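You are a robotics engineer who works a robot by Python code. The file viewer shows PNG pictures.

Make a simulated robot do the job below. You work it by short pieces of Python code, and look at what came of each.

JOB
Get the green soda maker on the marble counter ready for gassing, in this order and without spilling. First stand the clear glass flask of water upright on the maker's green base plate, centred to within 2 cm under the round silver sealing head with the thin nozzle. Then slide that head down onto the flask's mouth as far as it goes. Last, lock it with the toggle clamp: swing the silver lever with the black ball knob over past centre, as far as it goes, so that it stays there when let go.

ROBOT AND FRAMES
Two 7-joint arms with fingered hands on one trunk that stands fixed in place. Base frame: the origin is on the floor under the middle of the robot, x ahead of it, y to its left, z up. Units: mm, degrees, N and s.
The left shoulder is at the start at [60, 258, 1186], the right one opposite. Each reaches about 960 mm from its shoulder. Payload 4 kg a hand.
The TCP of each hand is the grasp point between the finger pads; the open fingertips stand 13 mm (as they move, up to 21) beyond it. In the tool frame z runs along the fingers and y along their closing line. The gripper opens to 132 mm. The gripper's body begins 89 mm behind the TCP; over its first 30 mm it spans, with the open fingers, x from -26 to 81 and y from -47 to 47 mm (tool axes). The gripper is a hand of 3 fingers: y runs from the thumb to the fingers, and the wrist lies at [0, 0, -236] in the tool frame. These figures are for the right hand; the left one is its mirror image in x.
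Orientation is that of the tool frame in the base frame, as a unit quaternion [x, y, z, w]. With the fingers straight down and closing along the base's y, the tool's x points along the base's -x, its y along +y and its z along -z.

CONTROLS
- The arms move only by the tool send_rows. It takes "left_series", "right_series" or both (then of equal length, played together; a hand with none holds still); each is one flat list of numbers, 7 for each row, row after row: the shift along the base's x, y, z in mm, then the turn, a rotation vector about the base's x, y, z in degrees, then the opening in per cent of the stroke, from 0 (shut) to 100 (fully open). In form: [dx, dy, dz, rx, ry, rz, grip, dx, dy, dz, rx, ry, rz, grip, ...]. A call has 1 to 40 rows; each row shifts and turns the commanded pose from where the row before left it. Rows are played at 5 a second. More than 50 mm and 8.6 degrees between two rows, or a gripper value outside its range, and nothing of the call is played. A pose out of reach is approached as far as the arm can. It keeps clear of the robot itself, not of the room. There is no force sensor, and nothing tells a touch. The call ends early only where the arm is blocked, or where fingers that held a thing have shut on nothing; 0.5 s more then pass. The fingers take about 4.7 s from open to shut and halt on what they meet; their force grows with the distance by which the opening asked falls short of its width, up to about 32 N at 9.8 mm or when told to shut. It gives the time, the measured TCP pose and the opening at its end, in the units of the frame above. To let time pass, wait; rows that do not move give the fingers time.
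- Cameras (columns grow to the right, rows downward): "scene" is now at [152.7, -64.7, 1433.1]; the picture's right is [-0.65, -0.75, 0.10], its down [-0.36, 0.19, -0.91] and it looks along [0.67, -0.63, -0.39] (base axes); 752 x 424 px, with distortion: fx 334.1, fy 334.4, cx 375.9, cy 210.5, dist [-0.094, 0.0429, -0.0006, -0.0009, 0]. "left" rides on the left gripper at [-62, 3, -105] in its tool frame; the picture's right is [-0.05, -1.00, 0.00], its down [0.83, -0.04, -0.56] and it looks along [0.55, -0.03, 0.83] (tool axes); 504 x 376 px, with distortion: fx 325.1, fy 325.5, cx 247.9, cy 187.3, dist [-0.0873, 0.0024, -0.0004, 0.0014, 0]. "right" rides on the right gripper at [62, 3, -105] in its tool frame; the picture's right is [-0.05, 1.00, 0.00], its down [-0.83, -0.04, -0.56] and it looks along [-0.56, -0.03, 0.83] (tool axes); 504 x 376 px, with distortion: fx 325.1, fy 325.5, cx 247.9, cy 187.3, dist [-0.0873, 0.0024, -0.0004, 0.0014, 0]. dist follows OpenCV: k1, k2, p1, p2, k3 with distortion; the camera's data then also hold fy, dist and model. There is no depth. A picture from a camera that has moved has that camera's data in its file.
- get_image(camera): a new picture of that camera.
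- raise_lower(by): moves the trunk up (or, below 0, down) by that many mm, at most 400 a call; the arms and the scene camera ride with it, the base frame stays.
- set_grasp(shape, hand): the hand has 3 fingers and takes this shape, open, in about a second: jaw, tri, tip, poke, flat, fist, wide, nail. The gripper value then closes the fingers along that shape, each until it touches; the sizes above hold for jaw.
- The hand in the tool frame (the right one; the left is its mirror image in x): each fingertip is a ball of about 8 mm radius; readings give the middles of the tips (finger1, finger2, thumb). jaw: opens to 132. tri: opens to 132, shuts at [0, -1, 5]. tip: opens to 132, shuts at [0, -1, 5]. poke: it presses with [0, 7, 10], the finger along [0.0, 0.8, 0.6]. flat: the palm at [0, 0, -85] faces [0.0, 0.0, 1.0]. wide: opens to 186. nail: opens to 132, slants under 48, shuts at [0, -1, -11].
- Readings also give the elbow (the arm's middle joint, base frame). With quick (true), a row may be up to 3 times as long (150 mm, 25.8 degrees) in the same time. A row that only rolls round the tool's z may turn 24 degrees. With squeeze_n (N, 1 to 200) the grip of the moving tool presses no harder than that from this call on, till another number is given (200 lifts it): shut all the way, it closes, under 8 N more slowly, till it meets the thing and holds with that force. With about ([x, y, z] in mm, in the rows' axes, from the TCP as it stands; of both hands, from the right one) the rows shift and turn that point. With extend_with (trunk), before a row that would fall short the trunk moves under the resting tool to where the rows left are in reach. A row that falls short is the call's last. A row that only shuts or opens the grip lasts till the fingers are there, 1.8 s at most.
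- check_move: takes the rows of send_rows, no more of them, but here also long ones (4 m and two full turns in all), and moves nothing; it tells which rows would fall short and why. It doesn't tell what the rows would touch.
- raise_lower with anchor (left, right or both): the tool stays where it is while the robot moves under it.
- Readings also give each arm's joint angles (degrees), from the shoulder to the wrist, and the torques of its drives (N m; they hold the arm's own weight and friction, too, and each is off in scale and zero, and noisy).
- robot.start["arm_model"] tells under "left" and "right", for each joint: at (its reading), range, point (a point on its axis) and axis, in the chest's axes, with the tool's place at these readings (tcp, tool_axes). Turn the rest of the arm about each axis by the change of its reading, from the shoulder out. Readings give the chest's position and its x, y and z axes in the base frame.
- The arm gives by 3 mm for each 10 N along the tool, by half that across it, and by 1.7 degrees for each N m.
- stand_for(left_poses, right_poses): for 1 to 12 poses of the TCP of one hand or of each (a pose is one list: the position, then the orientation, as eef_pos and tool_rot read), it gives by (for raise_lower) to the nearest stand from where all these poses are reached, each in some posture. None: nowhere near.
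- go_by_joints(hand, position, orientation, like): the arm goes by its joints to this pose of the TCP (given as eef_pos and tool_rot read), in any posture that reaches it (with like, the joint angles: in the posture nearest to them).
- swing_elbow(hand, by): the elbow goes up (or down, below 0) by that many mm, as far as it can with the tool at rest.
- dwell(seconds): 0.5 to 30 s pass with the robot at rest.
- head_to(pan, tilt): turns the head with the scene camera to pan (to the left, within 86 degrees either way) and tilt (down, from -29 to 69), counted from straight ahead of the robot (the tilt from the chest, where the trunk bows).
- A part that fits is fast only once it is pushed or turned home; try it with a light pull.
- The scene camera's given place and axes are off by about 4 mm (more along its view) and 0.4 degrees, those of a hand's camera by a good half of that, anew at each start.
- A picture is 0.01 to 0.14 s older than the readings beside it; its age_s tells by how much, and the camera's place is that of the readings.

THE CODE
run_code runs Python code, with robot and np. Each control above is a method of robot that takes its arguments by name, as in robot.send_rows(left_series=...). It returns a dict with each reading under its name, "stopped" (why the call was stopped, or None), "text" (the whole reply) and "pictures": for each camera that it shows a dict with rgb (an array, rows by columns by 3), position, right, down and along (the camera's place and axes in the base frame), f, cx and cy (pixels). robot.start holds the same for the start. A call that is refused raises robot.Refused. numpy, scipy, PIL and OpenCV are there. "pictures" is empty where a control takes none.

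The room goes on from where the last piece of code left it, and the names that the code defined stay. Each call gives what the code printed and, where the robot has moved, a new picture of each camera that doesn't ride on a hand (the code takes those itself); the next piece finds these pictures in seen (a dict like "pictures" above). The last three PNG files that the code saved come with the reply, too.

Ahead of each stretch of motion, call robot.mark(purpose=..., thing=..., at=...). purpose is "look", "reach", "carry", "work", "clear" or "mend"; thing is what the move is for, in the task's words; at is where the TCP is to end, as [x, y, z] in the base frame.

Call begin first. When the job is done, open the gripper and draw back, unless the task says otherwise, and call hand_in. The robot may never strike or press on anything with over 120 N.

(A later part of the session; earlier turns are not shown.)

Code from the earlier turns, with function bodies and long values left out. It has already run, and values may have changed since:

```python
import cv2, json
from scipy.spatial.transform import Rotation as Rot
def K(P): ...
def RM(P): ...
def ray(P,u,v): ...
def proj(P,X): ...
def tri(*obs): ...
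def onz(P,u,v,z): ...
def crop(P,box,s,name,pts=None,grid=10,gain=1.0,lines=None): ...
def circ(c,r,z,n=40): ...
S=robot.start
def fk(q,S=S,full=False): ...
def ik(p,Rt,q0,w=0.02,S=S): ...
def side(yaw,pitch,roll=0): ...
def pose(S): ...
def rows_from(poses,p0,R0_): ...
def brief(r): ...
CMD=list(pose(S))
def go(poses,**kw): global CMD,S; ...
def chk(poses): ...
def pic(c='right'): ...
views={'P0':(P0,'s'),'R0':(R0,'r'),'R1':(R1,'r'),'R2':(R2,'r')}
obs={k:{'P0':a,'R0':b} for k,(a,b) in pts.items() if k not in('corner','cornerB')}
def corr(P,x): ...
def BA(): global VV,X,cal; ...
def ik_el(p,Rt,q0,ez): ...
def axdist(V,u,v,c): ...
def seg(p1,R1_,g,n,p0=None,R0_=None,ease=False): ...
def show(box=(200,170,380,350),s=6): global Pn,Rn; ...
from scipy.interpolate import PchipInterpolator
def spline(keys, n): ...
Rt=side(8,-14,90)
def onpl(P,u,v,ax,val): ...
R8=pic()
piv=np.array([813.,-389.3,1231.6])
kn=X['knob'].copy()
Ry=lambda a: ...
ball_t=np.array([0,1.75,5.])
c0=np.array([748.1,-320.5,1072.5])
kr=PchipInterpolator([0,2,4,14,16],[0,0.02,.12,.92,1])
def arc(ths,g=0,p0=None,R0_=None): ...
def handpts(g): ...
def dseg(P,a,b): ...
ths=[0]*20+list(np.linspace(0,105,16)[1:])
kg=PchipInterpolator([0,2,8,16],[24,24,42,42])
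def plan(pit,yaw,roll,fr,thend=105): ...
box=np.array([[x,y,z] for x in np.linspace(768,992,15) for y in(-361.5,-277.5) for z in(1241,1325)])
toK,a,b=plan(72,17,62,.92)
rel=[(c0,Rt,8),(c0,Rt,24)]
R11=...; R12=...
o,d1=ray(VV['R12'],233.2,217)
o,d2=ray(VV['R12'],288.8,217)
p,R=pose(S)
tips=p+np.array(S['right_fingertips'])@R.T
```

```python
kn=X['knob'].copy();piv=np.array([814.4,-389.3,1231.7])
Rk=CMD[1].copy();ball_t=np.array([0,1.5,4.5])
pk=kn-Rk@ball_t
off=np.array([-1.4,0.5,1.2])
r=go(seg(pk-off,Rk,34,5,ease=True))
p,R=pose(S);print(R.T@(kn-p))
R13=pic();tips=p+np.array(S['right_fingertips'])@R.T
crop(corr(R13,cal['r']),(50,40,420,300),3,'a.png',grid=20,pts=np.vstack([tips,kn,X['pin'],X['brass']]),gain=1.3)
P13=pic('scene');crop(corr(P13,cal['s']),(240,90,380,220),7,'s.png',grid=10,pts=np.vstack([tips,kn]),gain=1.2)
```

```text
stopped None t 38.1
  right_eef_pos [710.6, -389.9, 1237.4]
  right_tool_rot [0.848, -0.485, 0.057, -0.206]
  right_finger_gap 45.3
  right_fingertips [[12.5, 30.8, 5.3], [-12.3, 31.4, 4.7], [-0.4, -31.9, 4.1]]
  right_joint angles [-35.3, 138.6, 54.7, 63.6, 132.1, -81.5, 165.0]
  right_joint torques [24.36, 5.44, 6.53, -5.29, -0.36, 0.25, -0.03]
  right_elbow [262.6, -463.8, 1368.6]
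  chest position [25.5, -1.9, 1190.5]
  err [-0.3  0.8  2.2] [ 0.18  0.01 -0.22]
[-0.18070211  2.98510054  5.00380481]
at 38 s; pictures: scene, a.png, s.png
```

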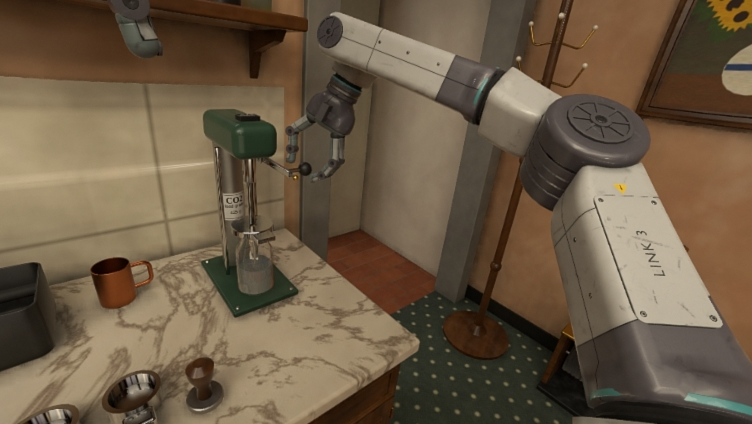

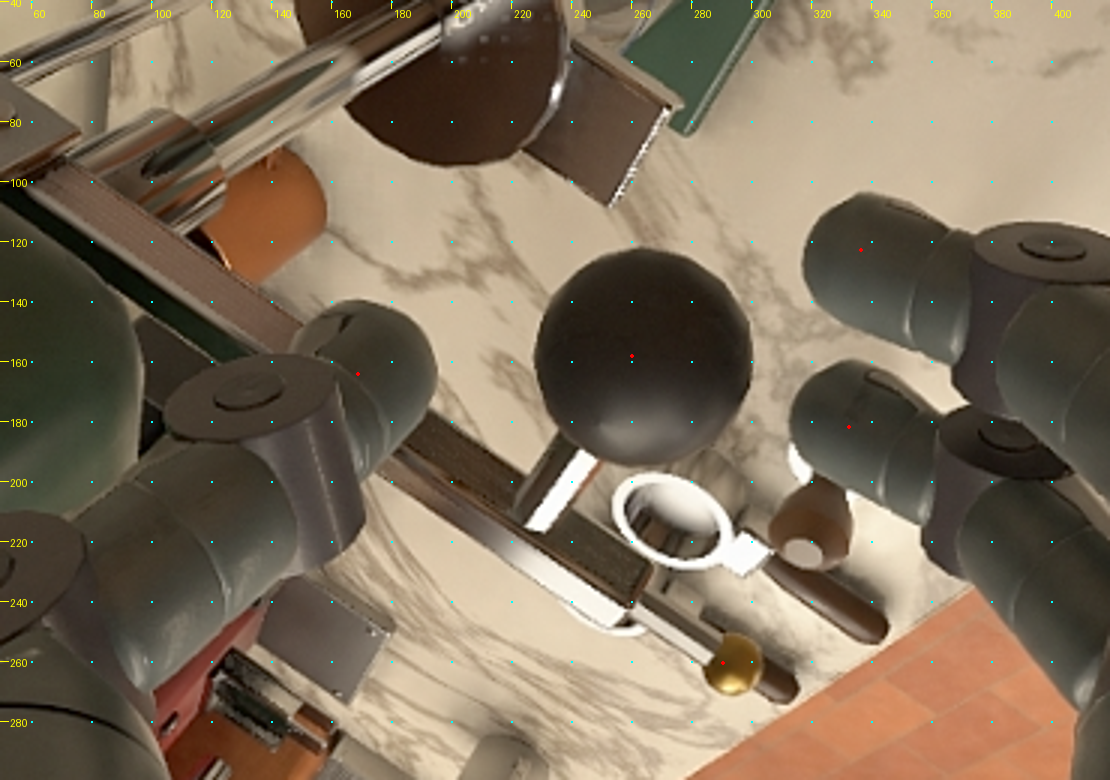

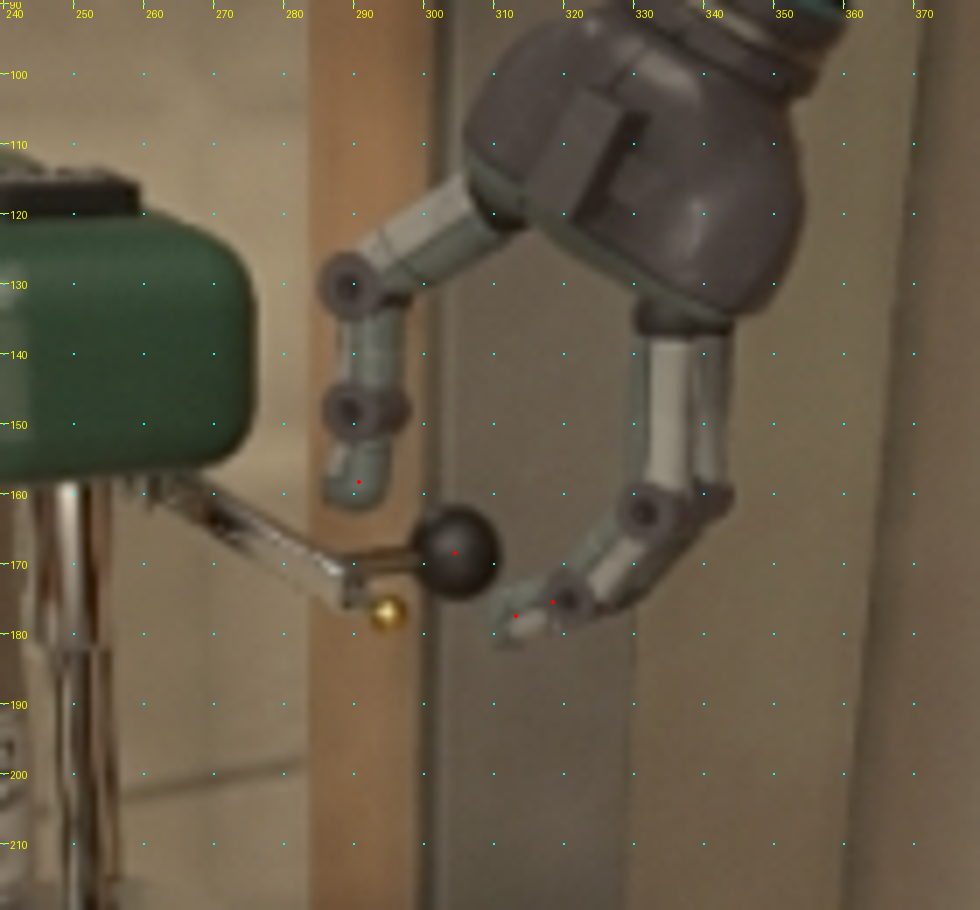

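```python
pc=CMD[0]+Rk@np.array([0,1.8,.6]);off=pk-pc;print(off)
fr=.96
def lev(t,g=0):
    R=Ry(-t*fr)@Rk
    o=off+(np.array([-.5,1.0,2.0])-off)*min(t/30,1)
    return (piv+Ry(-t)@(kn-piv)-R@ball_t-o,R,g)
def look():
    global Rn,Pn
    p,R=pose(S);k=p+R@ball_t-piv;print('hand angle',np.degrees(np.arctan2(-k[2],-k[0])).round(1),'rad',np.hypot(k[0],k[2]).round(1),'y',k[1].round(1))
    Rn=pic();crop(Rn,(0,0,504,376),2,'r.png',grid=50,gain=1.3)
    Pn=pic('scene');crop(Pn,(210,140,350,300),6,'s.png',grid=10,gain=1.2)
if chk([(pc,Rk,28),(pc,Rk,0)]+[lev(t) for t in np.arange(5,106,5)]):
    r=go([(pc,Rk,28),(pc,Rk,0)],squeeze_n=22)
    if 15<r['right_finger_gap']<30:
        robot.mark(purpose='work',thing='silver lever with the black ball knob',at=lev(100)[0].round().tolist())
        r=go([lev(t) for t in (2,6,11,17,23,29,35,41,46,49,50)])
    look()
```

```text
[-0.14213746  1.13270118  2.47179836]
every row is in reach
right fingertips at the last pose, as now bent (base frame): [[858.0, -413.0, 1115.0], [858.0, -393.0, 1103.0], [822.0, -375.0, 1153.0]]
stopped None t 40.2
  right_eef_pos [709.3, -388.5, 1235.8]
  right_tool_rot [0.848, -0.484, 0.057, -0.206]
  right_finger_gap 21.0
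  right_fingertips [[11.8, 18.0, 4.8], [-12.5, 18.1, 5.5], [0.1, -18.1, 3.7]]
  right_joint angles [-35.1, 138.2, 54.5, 64.2, 132.1, -81.3, 165.1]
  right_joint torques [23.21, 5.16, 6.87, -5.62, -0.46, 0.07, -0.09]
  right_elbow [260.9, -464.8, 1368.7]
  chest position [25.6, -2.0, 1190.5]
  err [-0.3  2.9  1.9] [ 0.17 -0.02 -0.12]
stopped None t 42.9
  right_eef_pos [741.8, -390.3, 1154.5]
  right_tool_rot [0.754, -0.357, 0.396, -0.385]
  right_finger_gap 21.2
  right_fingertips [[12.0, 16.9, 5.5], [-12.0, 17.6, 5.2], [-0.3, -17.4, 2.2]]
  right_joint angles [-13.3, 140.2, 4.5, 107.5, 122.9, 9.0, 168.8]
  right_joint torques [16.33, 6.4, 4.62, -8.65, -0.31, 0.1, -0.11]
  right_elbow [189.2, -474.3, 1417.2]
  chest position [23.6, -1.4, 1191.0]
  err [-2.2  0.9  2.1] [0.07 0.13 0.31]
hand angle 49.3 rad 105.9 y -0.3
at 43 s; pictures: scene, r.png, s.png
```

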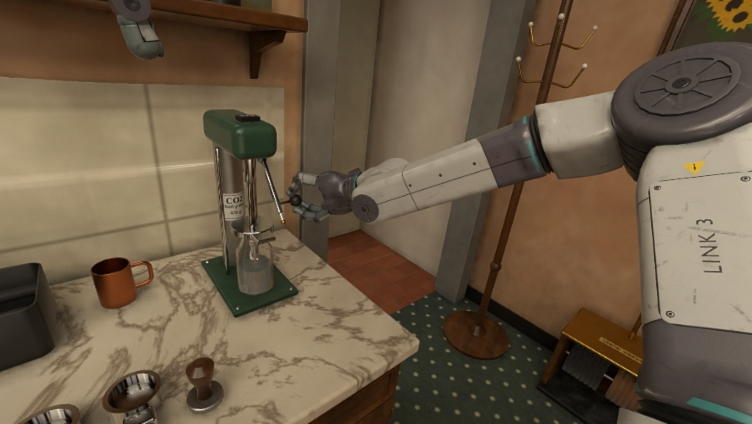

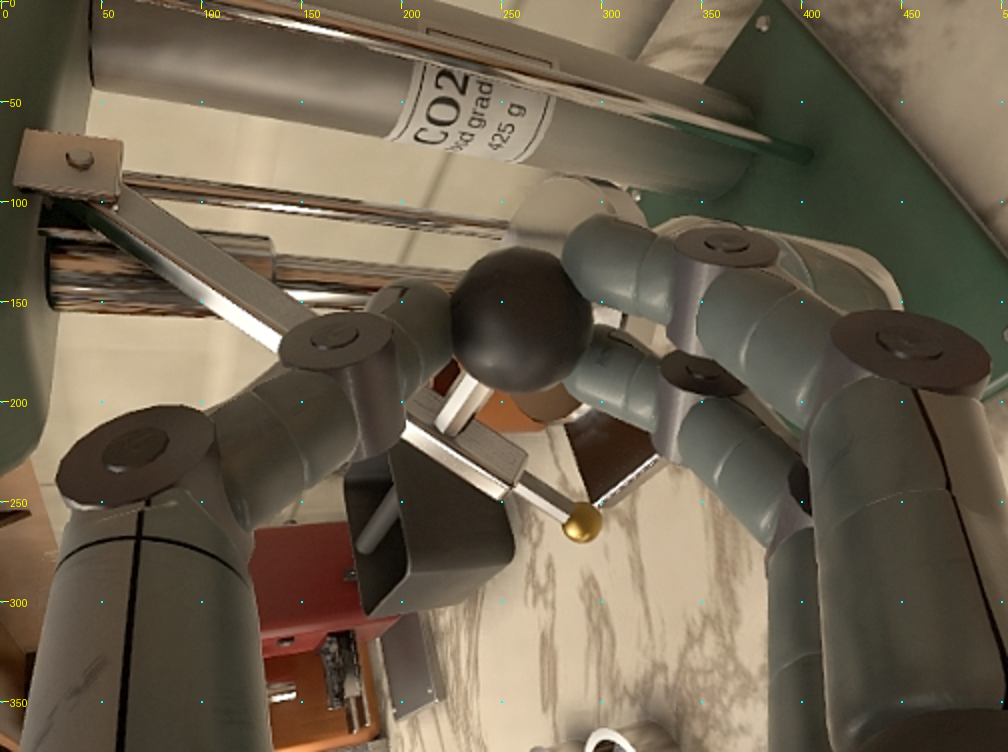

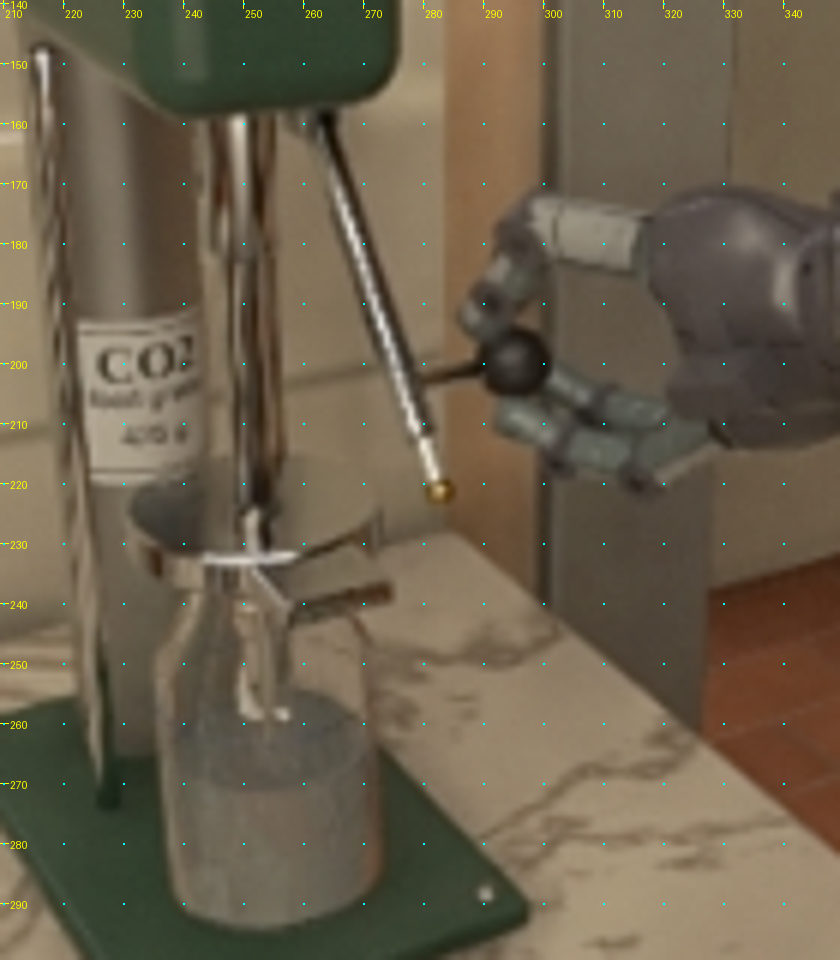

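```python
a=[lev(t) for t in (53,58,64,70,75,79,83,87,90,93,96,98)]
if chk(a+[lev(t) for t in (102,106,110)]):
    r=go(a,squeeze_n=30);look();R14,P14=Rn,Pn
```

```text
every row is in reach
right fingertips at the last pose, as now bent (base frame): [[859.0, -407.0, 1129.0], [860.0, -386.0, 1116.0], [837.0, -381.0, 1145.0]]
stopped None t 45.7
  right_eef_pos [817.7, -390.5, 1125.7]
  right_tool_rot [0.535, -0.177, 0.661, -0.496]
  right_finger_gap 22.0
  right_fingertips [[11.4, 15.7, 3.6], [-12.2, 15.5, 3.9], [-0.1, -18.9, 2.4]]
  right_joint angles [-56.1, 135.0, 29.1, 86.8, 120.1, 60.4, 141.4]
  right_joint torques [25.17, 4.19, 7.22, -10.02, 0.28, -0.43, 0.0]
  right_elbow [298.9, -487.1, 1266.8]
  chest position [22.0, -2.1, 1191.7]
  err [-7.1  0.7  0.2] [ 0.07 -0.35  0.3 ]
hand angle 94.3 rad 105.8 y -0.5
at 46 s; pictures: scene, r.png, s.png
```

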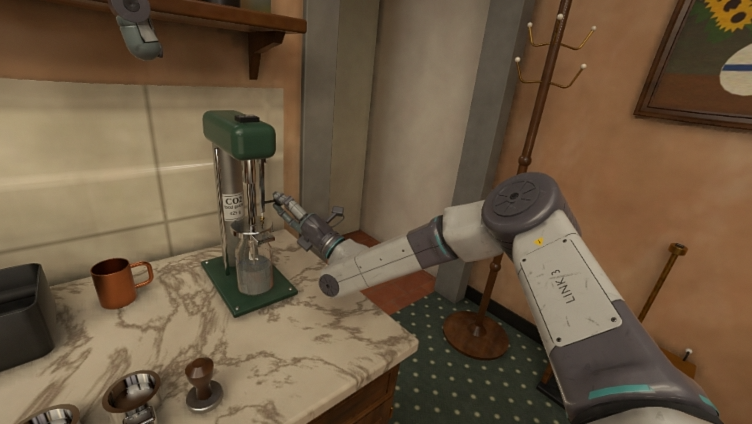

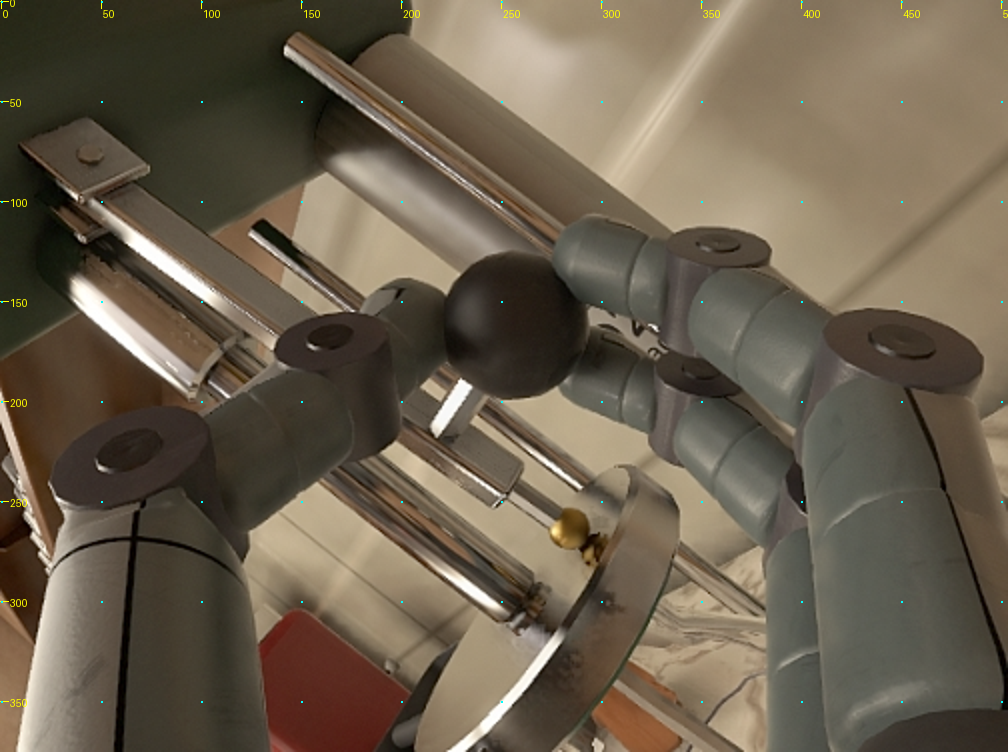

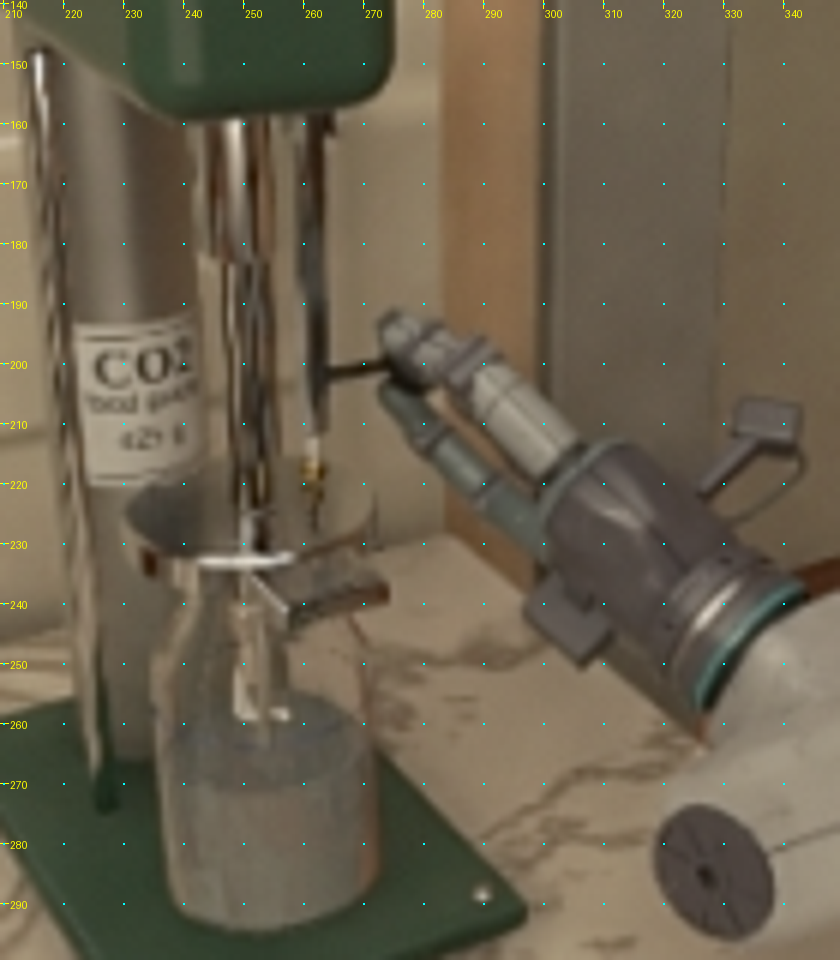

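```python
def brass_px(P,guess=(284,263)):
    im=P['rgb'].astype(float);u,v=guess;w=22
    sub=im[v-w:v+w,u-w:u+w];sat=1-sub[...,2]/np.maximum(sub[...,0],1)
    m=(sat>.55).astype(np.float32);k=cv2.getStructuringElement(cv2.MORPH_ELLIPSE,(21,21)).astype(np.float32)
    c=cv2.filter2D(m,-1,k,borderType=cv2.BORDER_CONSTANT);yy,xx=np.nonzero(c>=c.max()*.96)
    return xx.mean()+u-w,yy.mean()+v-w
def lang(P,uv=None):
    uv=brass_px(P) if uv is None else uv;b=onpl(corr(P,cal['r']),*uv,1,-346.8)-piv
    return np.round(uv,1),np.degrees(np.arctan2(-b[2],-b[0])).round(1),np.hypot(b[0],b[2]).round(1)
def force(r,ref=None):
    q=np.array(r['right_joint angles']);J=np.array([(fk(q+np.eye(7)[i]*.1,r)[0]-fk(q,r)[0])/np.radians(.1)/1000 for i in range(7)]);return J
print(lang(R14),onpl(corr(R14,cal['r']),45.5,76.5,1,-355.8),onpl(corr(R14,cal['r']),257.5,162,1,-389.3))
r=go([lev(t) for t in (100,102,104,106)]);look();R15,P15=Rn,Pn;print(lang(R15))
```

```text
(array([286.7, 265.4]), np.float64(92.9), np.float64(143.9)) [ 815.  -355.8 1233.6] [ 820.3 -389.3 1127.2]
stopped None t 46.9
  right_eef_pos [836.6, -383.5, 1138.5]
  right_tool_rot [0.489, -0.143, 0.696, -0.505]
  right_finger_gap 8.5
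  right_fingertips [[12.1, -0.1, -1.3], [-12.6, -0.2, 0.0], [0.9, -7.1, 0.8]]
  right_joint angles [-63.5, 139.1, 33.3, 77.3, 118.5, 67.0, 142.6]
  right_joint torques [15.58, -3.48, 0.18, -7.97, 1.63, -1.39, -0.09]
  right_elbow [322.3, -466.5, 1244.1]
  chest position [22.7, 2.0, 1191.8]
  err [-2.6  7.7 10.6] [-0.08 -0.42  0.14]
hand angle 106.2 rad 95.9 y 6.5
(array([295.5, 275.5]), np.float64(100.7), np.float64(138.4))
at 47 s; pictures: scene, r.png, s.png
```

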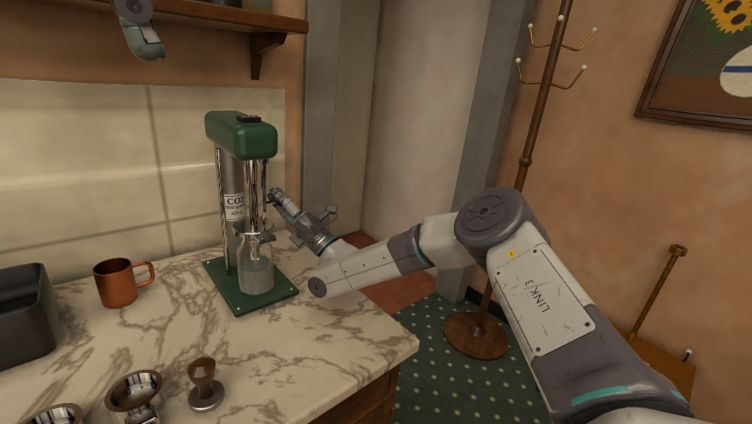

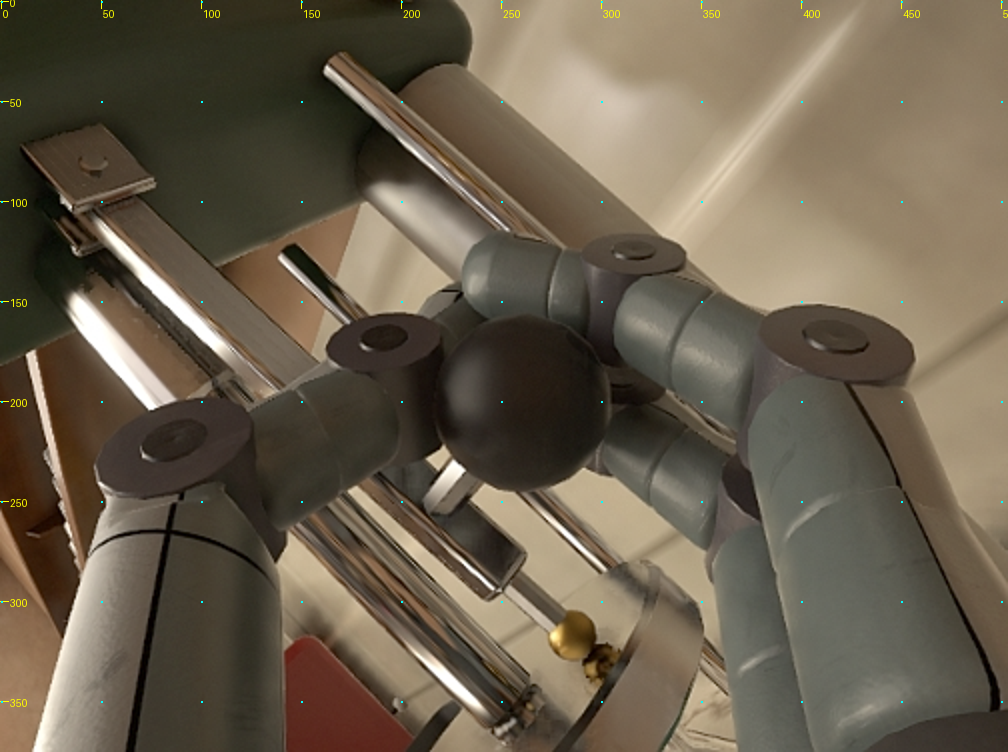

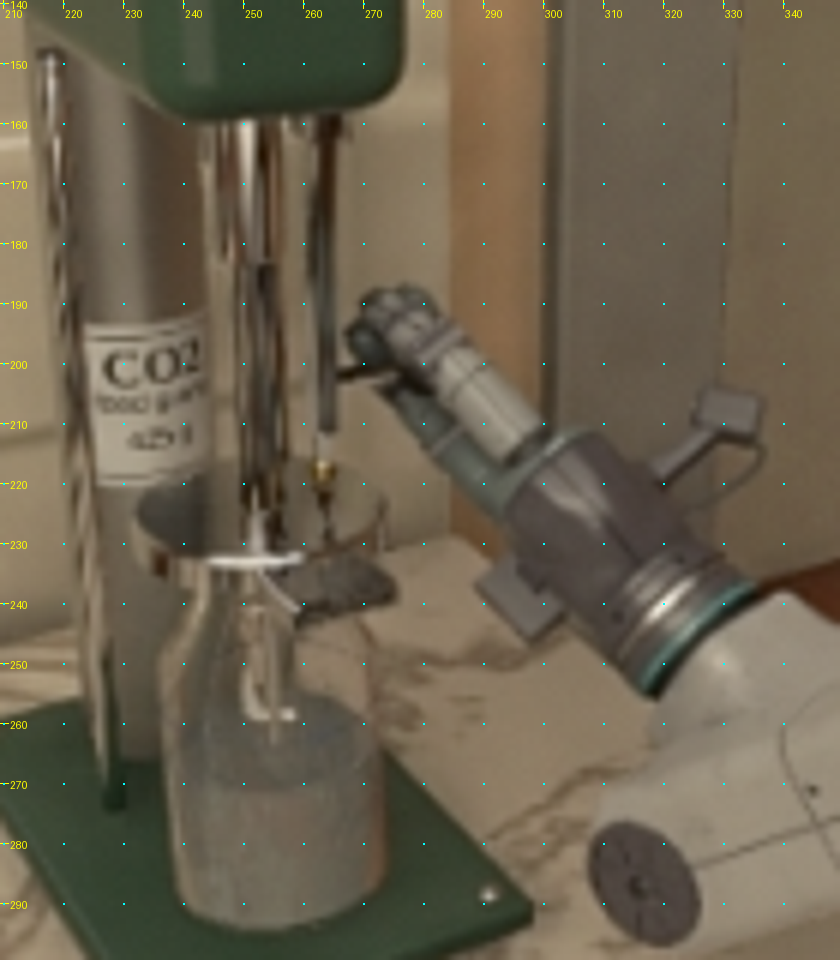

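```python
crop(R14,(230,215,340,320),8,'a.png',grid=10,gain=1.2);crop(R15,(230,265,340,370),8,'b.png',grid=10,gain=1.2);crop(R15,(0,50,140,200),6,'c.png',grid=10,gain=1.5)
def lang2(P,br,pin,knb=None):
    V=corr(P,cal['r']);pv=onpl(V,*pin,1,-355.8);b=onpl(V,*br,1,-346.8)-pv
    print('pin',pv,'brass',b+pv,np.degrees(np.arctan2(-b[2],-b[0])).round(1),np.hypot(b[0],b[2]).round(1))
    if knb: 
        b=onpl(V,*knb,1,-389.3)-pv;print(' knob',b+pv,np.degrees(np.arctan2(-b[2],-b[0])).round(1),np.hypot(b[0],b[2]).round(1))
lang2(R14,(284.5,264),(45.3,76.5),(257.5,162));lang2(R15,(286,317),(46.3,80.5),(261.3,201))
q=np.array([-56.1, 135.0, 29.1, 86.8, 120.1, 60.4, 141.4]);J=np.array([(fk(q+np.eye(7)[i]*.1,S)[0]-fk(q,S)[0])/np.radians(.1)/1000 for i in range(7)]);print(J.round(3))
```

```text
pin [ 814.9 -355.8 1233.6] brass [ 821.7 -346.8 1089.3] 92.7 144.5
 knob [ 820.3 -389.3 1127.2] 92.9 106.5
pin [ 814.3 -355.8 1231.9] brass [ 821.5 -346.8 1089. ] 92.9 143.1
 knob [ 819.2 -389.3 1126.4] 92.7 105.6
[[ 0.056  0.002  0.756]
 [ 0.116  0.659  0.053]
 [ 0.079  0.266  0.451]
 [-0.157  0.412 -0.285]
 [ 0.031 -0.204 -0.063]
 [-0.077 -0.042  0.219]
 [ 0.    -0.    -0.   ]]
at 47 s; pictures: a.png, b.png, c.png
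```

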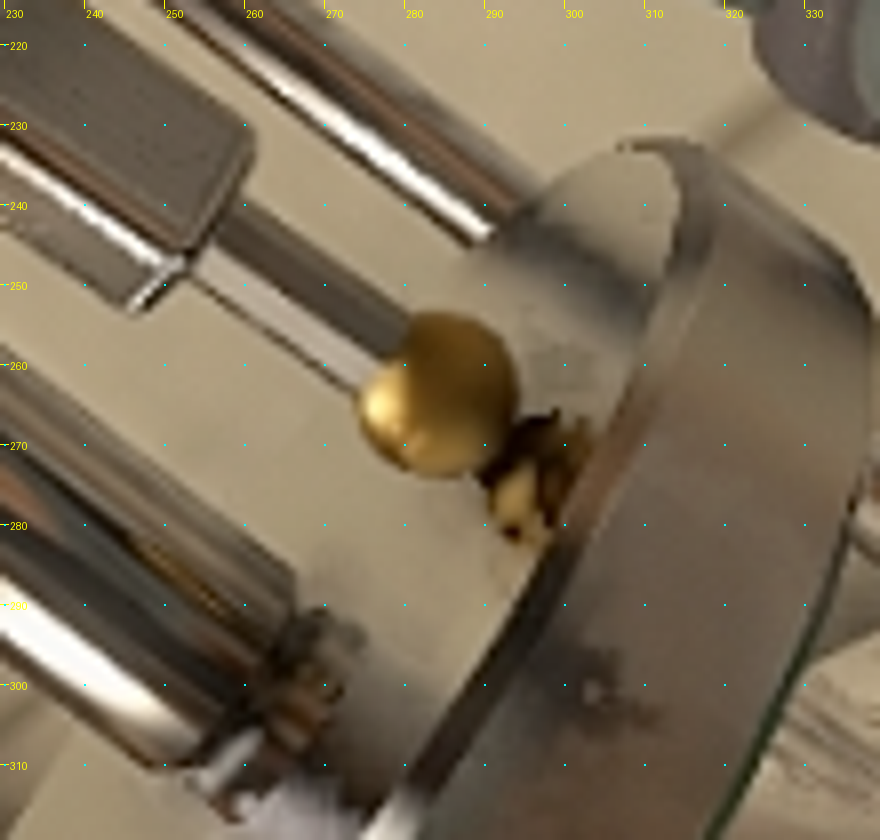

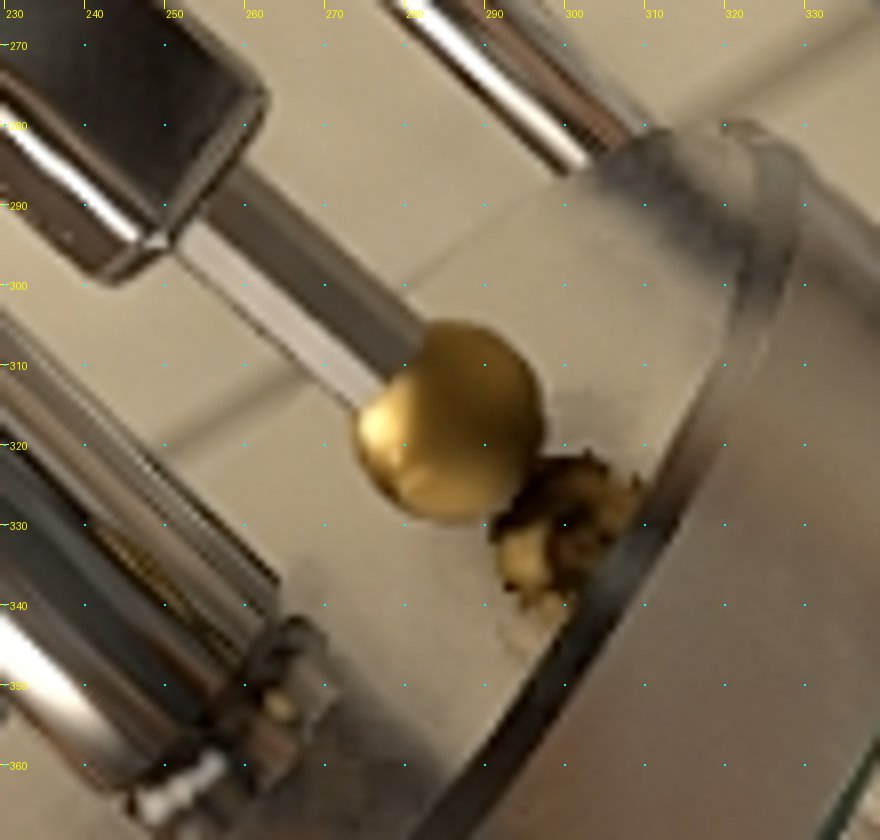

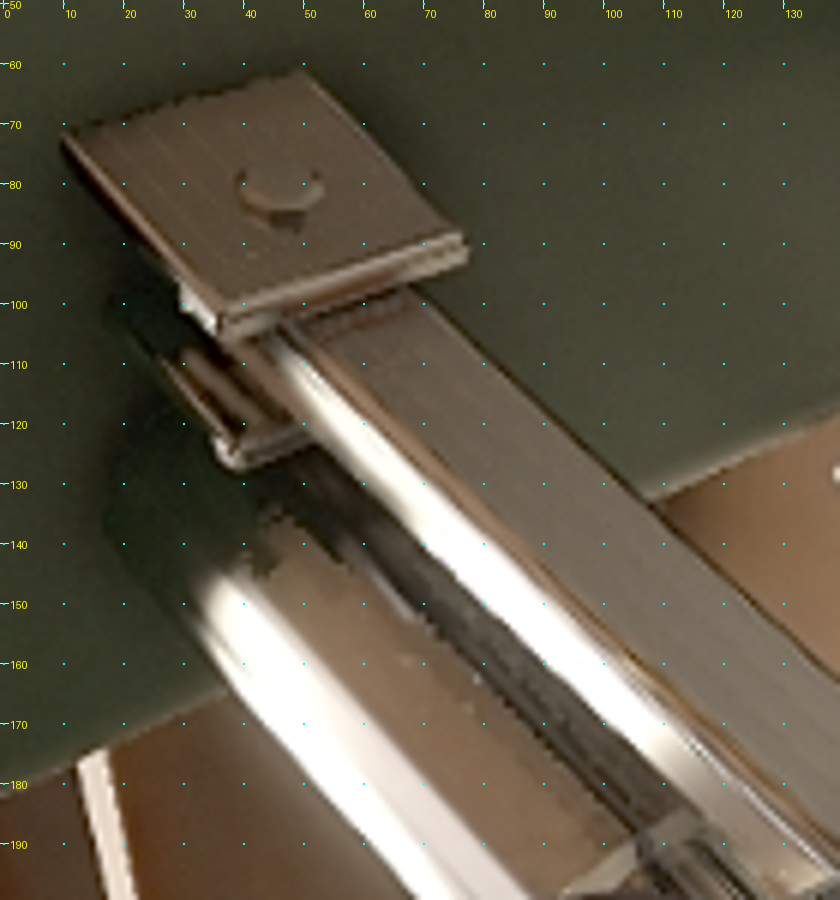

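```python
k93=piv+Ry(-92.8)@(kn-piv);k93[1]=-389.3
p,R=pose(S);print(k93,R.T@(k93-p))
Rc=CMD[1].copy();Rp=Ry(-6)@side(14,0,62)
rv=Rot.from_matrix(Rp@Rc.T).as_rotvec();o=np.array([-1.2,1,1.2])
def at(bt,s,g):
    R=Rot.from_rotvec(rv*s).as_matrix()@Rc;return (k93-R@np.array(bt,float)-o,R,g)
a=[at((-1,0,-20),0,30),at((-1,0,-20),0,30),at((0,1,-13),.12,30),at((0,1.5,-3),.35,30),at((0,1.5,9),.6,30),at((0,2.5,20),.85,30),at((0,3.7,27),1,24),at((0,3.7,27),1,0)]
b=seg(a[-1][0]+[28,0,2],Rp,0,4,*a[-1][:2])
if chk(a+b):
    robot.mark(purpose='mend',thing='silver lever with the black ball knob',at=a[-1][0].round().tolist())
    r=go(a[:2])
    if r['right_finger_gap']>34 and not r['stopped']:
        r=go(a[2:],squeeze_n=200)
    look();R16,P16=Rn,Pn
```

```text
[ 819.55515582 -389.3        1127.03062803] [ -1.08058629   0.94930566 -21.29892858]
every row is in reach
right fingertips at the last pose, as now bent (base frame): [[822.0, -405.0, 1135.0], [819.0, -384.0, 1125.0], [820.0, -391.0, 1136.0]]
stopped None t 47.8
  right_eef_pos [835.5, -385.9, 1137.2]
  right_tool_rot [0.49, -0.147, 0.696, -0.504]
  right_finger_gap 41.8
  right_fingertips [[11.9, 27.4, 5.1], [-12.0, 27.1, 4.6], [-0.1, -31.4, 4.1]]
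  right_joint angles [-62.4, 138.5, 33.2, 79.0, 118.7, 66.6, 141.5]
  right_joint torques [26.83, 3.37, 6.78, -5.86, -0.53, 0.56, -0.04]
  right_elbow [320.6, -468.2, 1247.6]
  chest position [25.7, -2.5, 1191.8]
  err [-1.8 -0.6  1.3] [ 0.13 -0.09 -0.14]
stopped None t 50.9
  right_eef_pos [792.8, -395.0, 1128.6]
  right_tool_rot [0.616, -0.264, 0.588, -0.453]
  right_finger_gap 0.0
  right_fingertips [[12.5, 2.9, 4.4], [-11.7, 3.2, 3.7], [0.4, -2.1, 1.1]]
  right_joint angles [-38.6, 129.9, 22.7, 100.4, 133.6, 41.1, 134.4]
  right_joint torques [21.67, 6.44, 7.89, -6.28, -0.56, 0.63, -0.07]
  right_elbow [245.6, -511.0, 1319.6]
  chest position [24.7, -3.0, 1191.7]
  err [-1.1  0.1  2.3] [0.26 0.04 0.37]
hand angle 80.7 rad 105.3 y -5.3
at 51 s; pictures: scene, r.png, s.png
```

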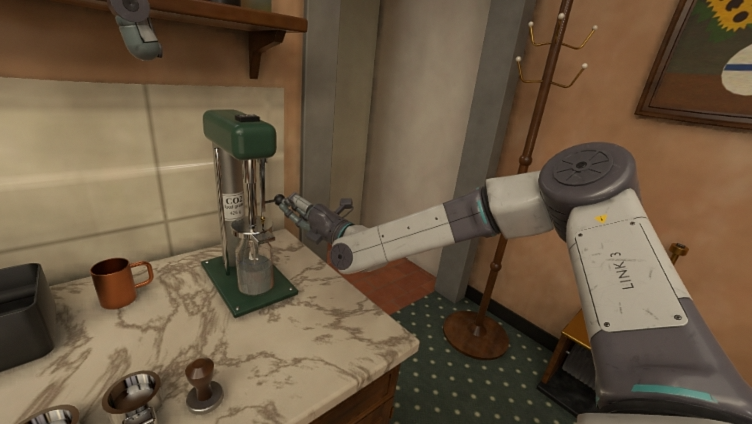

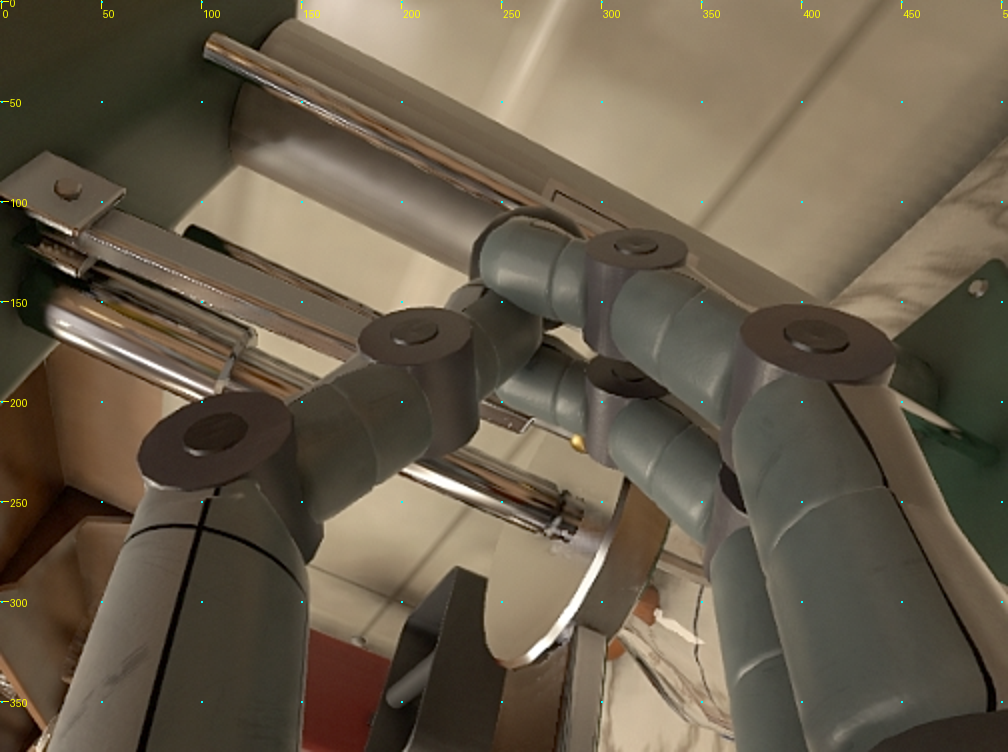

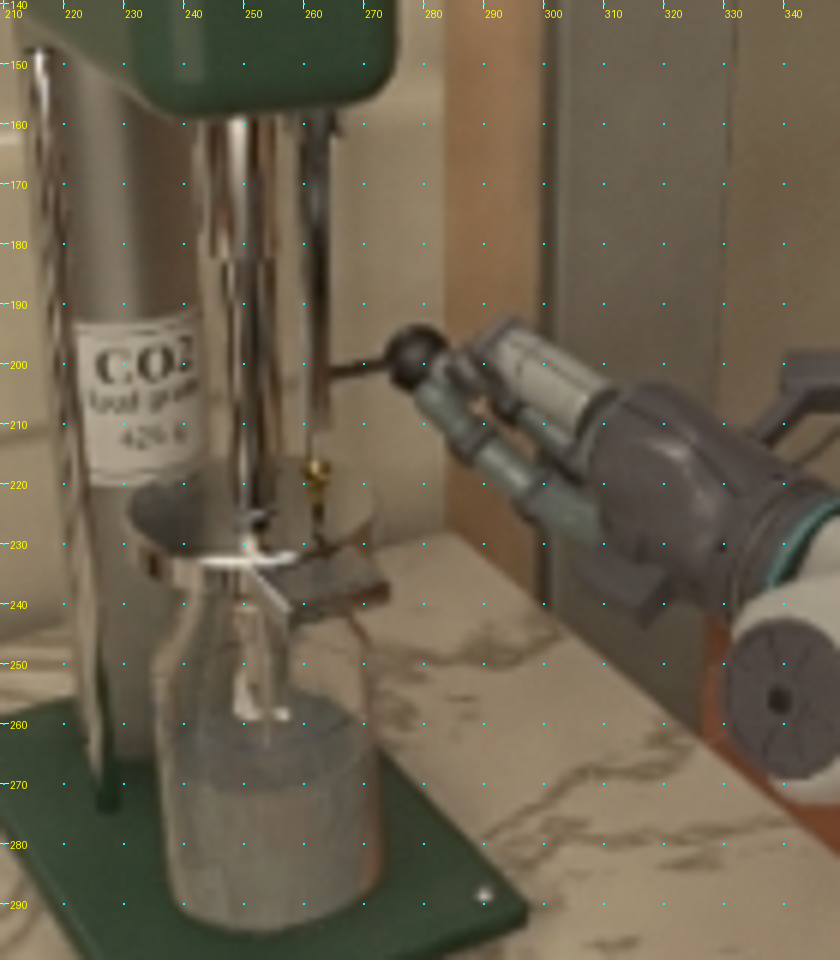

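```python
p,R=pose(S);print(R.T@(k93-p));lang2(R16,(291.5,217.5),(33.8,93.7))
contact=k93-R@np.array([0.2,1.8,22.2]);d=contact-p;print(d)
c=CMD[0]+d
robot.mark(purpose='work',thing='silver lever with the black ball knob',at=(contact+[2,0,0]).round().tolist())
T0=np.array(S['right_joint torques'])
r=go([(c-[1,0,0],Rp,0),(c+[3,0,0],Rp,0),(c+[6.5,0,.3],Rp,0),(c+[10,0,.6],Rp,0)])
look();R17,P17=Rn,Pn
p,R=pose(S);print(R.T@(k93-p))
w=np.array([1,1,1.5,1.5,6,6,6]);print('F',np.linalg.lstsq(force(S)*w[:,None],(np.array(S['right_joint torques'])-T0)*w,rcond=None)[0])
pp=[X['pin']]+[piv+Ry(-t)@(np.array([814.4-rad,y,1231.7])-piv) for t in (92.8,96,100) for rad,y in ((142.5,-346.8),(105,-389.3))]
crop(corr(R17,cal['r']),(0,50,360,320),3,'r.png',grid=20,pts=np.array(pp),gain=1.3)
```

```text
[-1.12421341  4.3471155  27.03016874]
pin [ 813.9 -355.8 1231.6] brass [ 820.9 -346.8 1088.8] 92.8 143.0
[ 4.9582155   1.18516986 -2.36290925]
stopped None t 52.2
  right_eef_pos [796.4, -394.2, 1125.9]
  right_tool_rot [0.615, -0.261, 0.587, -0.456]
  right_finger_gap 0.0
  right_fingertips [[11.8, 1.4, 2.8], [-11.3, 1.9, 3.0], [0.2, -3.4, 2.6]]
  right_joint angles [-40.9, 131.6, 23.1, 98.0, 132.5, 41.7, 136.7]
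  right_joint torques [23.91, 7.27, 9.35, -13.62, -0.39, 0.31, -0.08]
  right_elbow [255.7, -504.6, 1318.1]
  chest position [19.2, -0.6, 1191.6]
  err [-12.5  -0.2   1.4] [ 0.35 -0.2   0.8 ]
hand angle 82.9 rad 107.5 y -4.4
[ 0.36813752  1.79493824 23.62397579]
F [30.08056844 -2.16928023 -0.25231825]
at 52 s; pictures: scene, s.png, r.png
```

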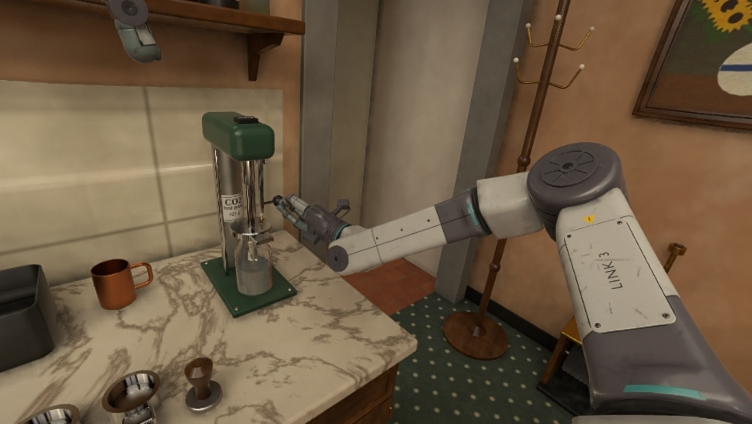

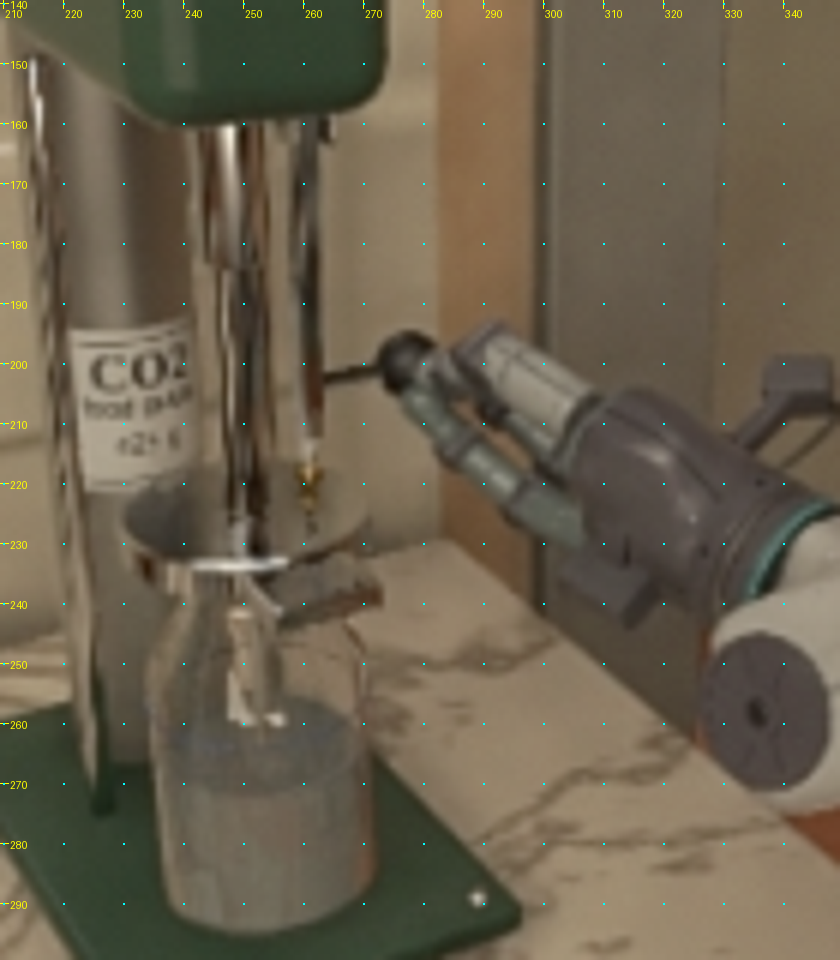

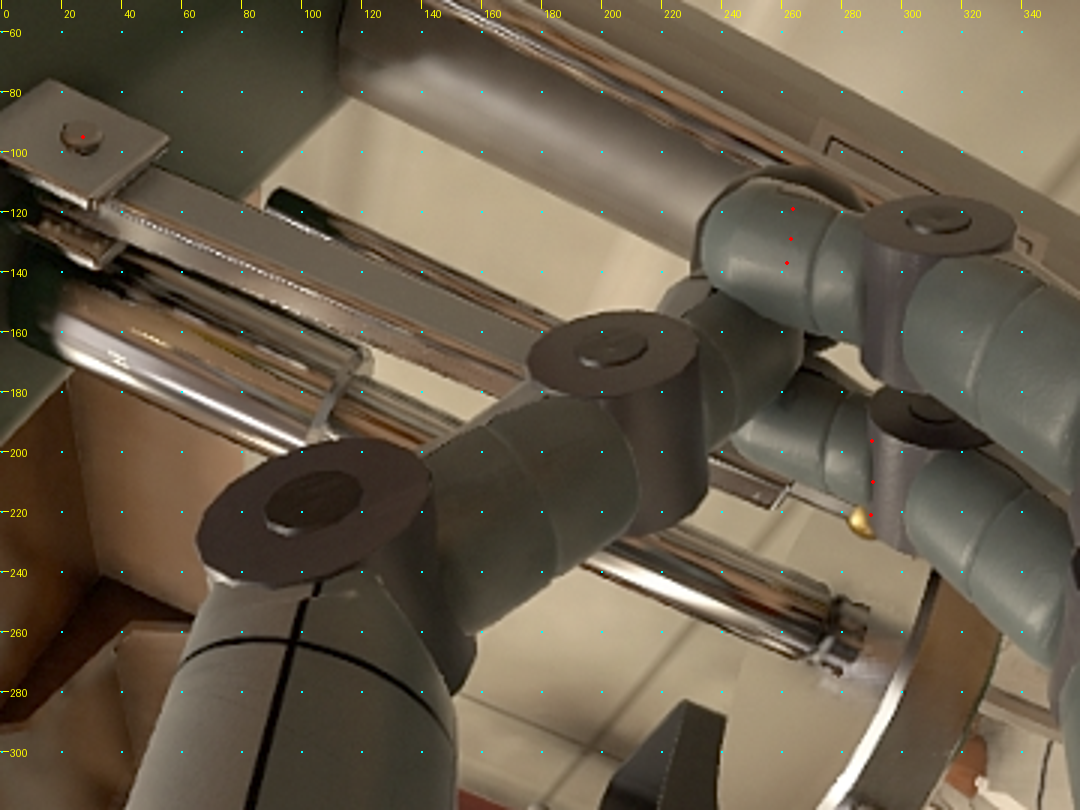

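```python
end=np.array([630,-425,1135.])
a=seg(end,side(16,0,58),0,14,ease=True)
a=[(p,R,float(np.clip((i-2)*14,0,100))) for i,(p,R,g) in enumerate(a)]
if chk(a):
    robot.mark(purpose='clear',thing='green soda maker',at=end.tolist())
    r=go(a)
    R18=pic();P18=pic('scene')
    crop(corr(R18,cal['r']),(60,0,460,300),3,'r.png',grid=0,pts=np.array(pp[:3]),gain=1.2)
    crop(P18,(190,95,350,330),5,'s.png',grid=0,gain=1.1)
```

```text
every row is in reach
right fingertips at the last pose, as now bent (base frame): [[635.0, -434.0, 1142.0], [629.0, -415.0, 1128.0], [630.0, -422.0, 1140.0]]
stopped None t 55.4
  right_eef_pos [629.4, -423.8, 1135.1]
  right_tool_rot [0.659, -0.253, 0.564, -0.428]
  right_finger_gap 120.3
  right_fingertips [[12.5, 72.5, 6.0], [-11.8, 72.2, 4.4], [-0.3, -73.6, 4.0]]
  right_joint angles [8.7, 121.7, -19.5, 129.1, 127.7, 35.8, 130.1]
  right_joint torques [12.21, 10.04, 7.33, -4.81, -0.56, 0.61, -0.08]
  right_elbow [91.1, -552.7, 1354.4]
  chest position [24.3, -2.5, 1192.3]
  err [-0.6  1.2  0.1] [ 0.24 -0.11  0.19]
at 55 s; pictures: scene, r.png, s.png
```

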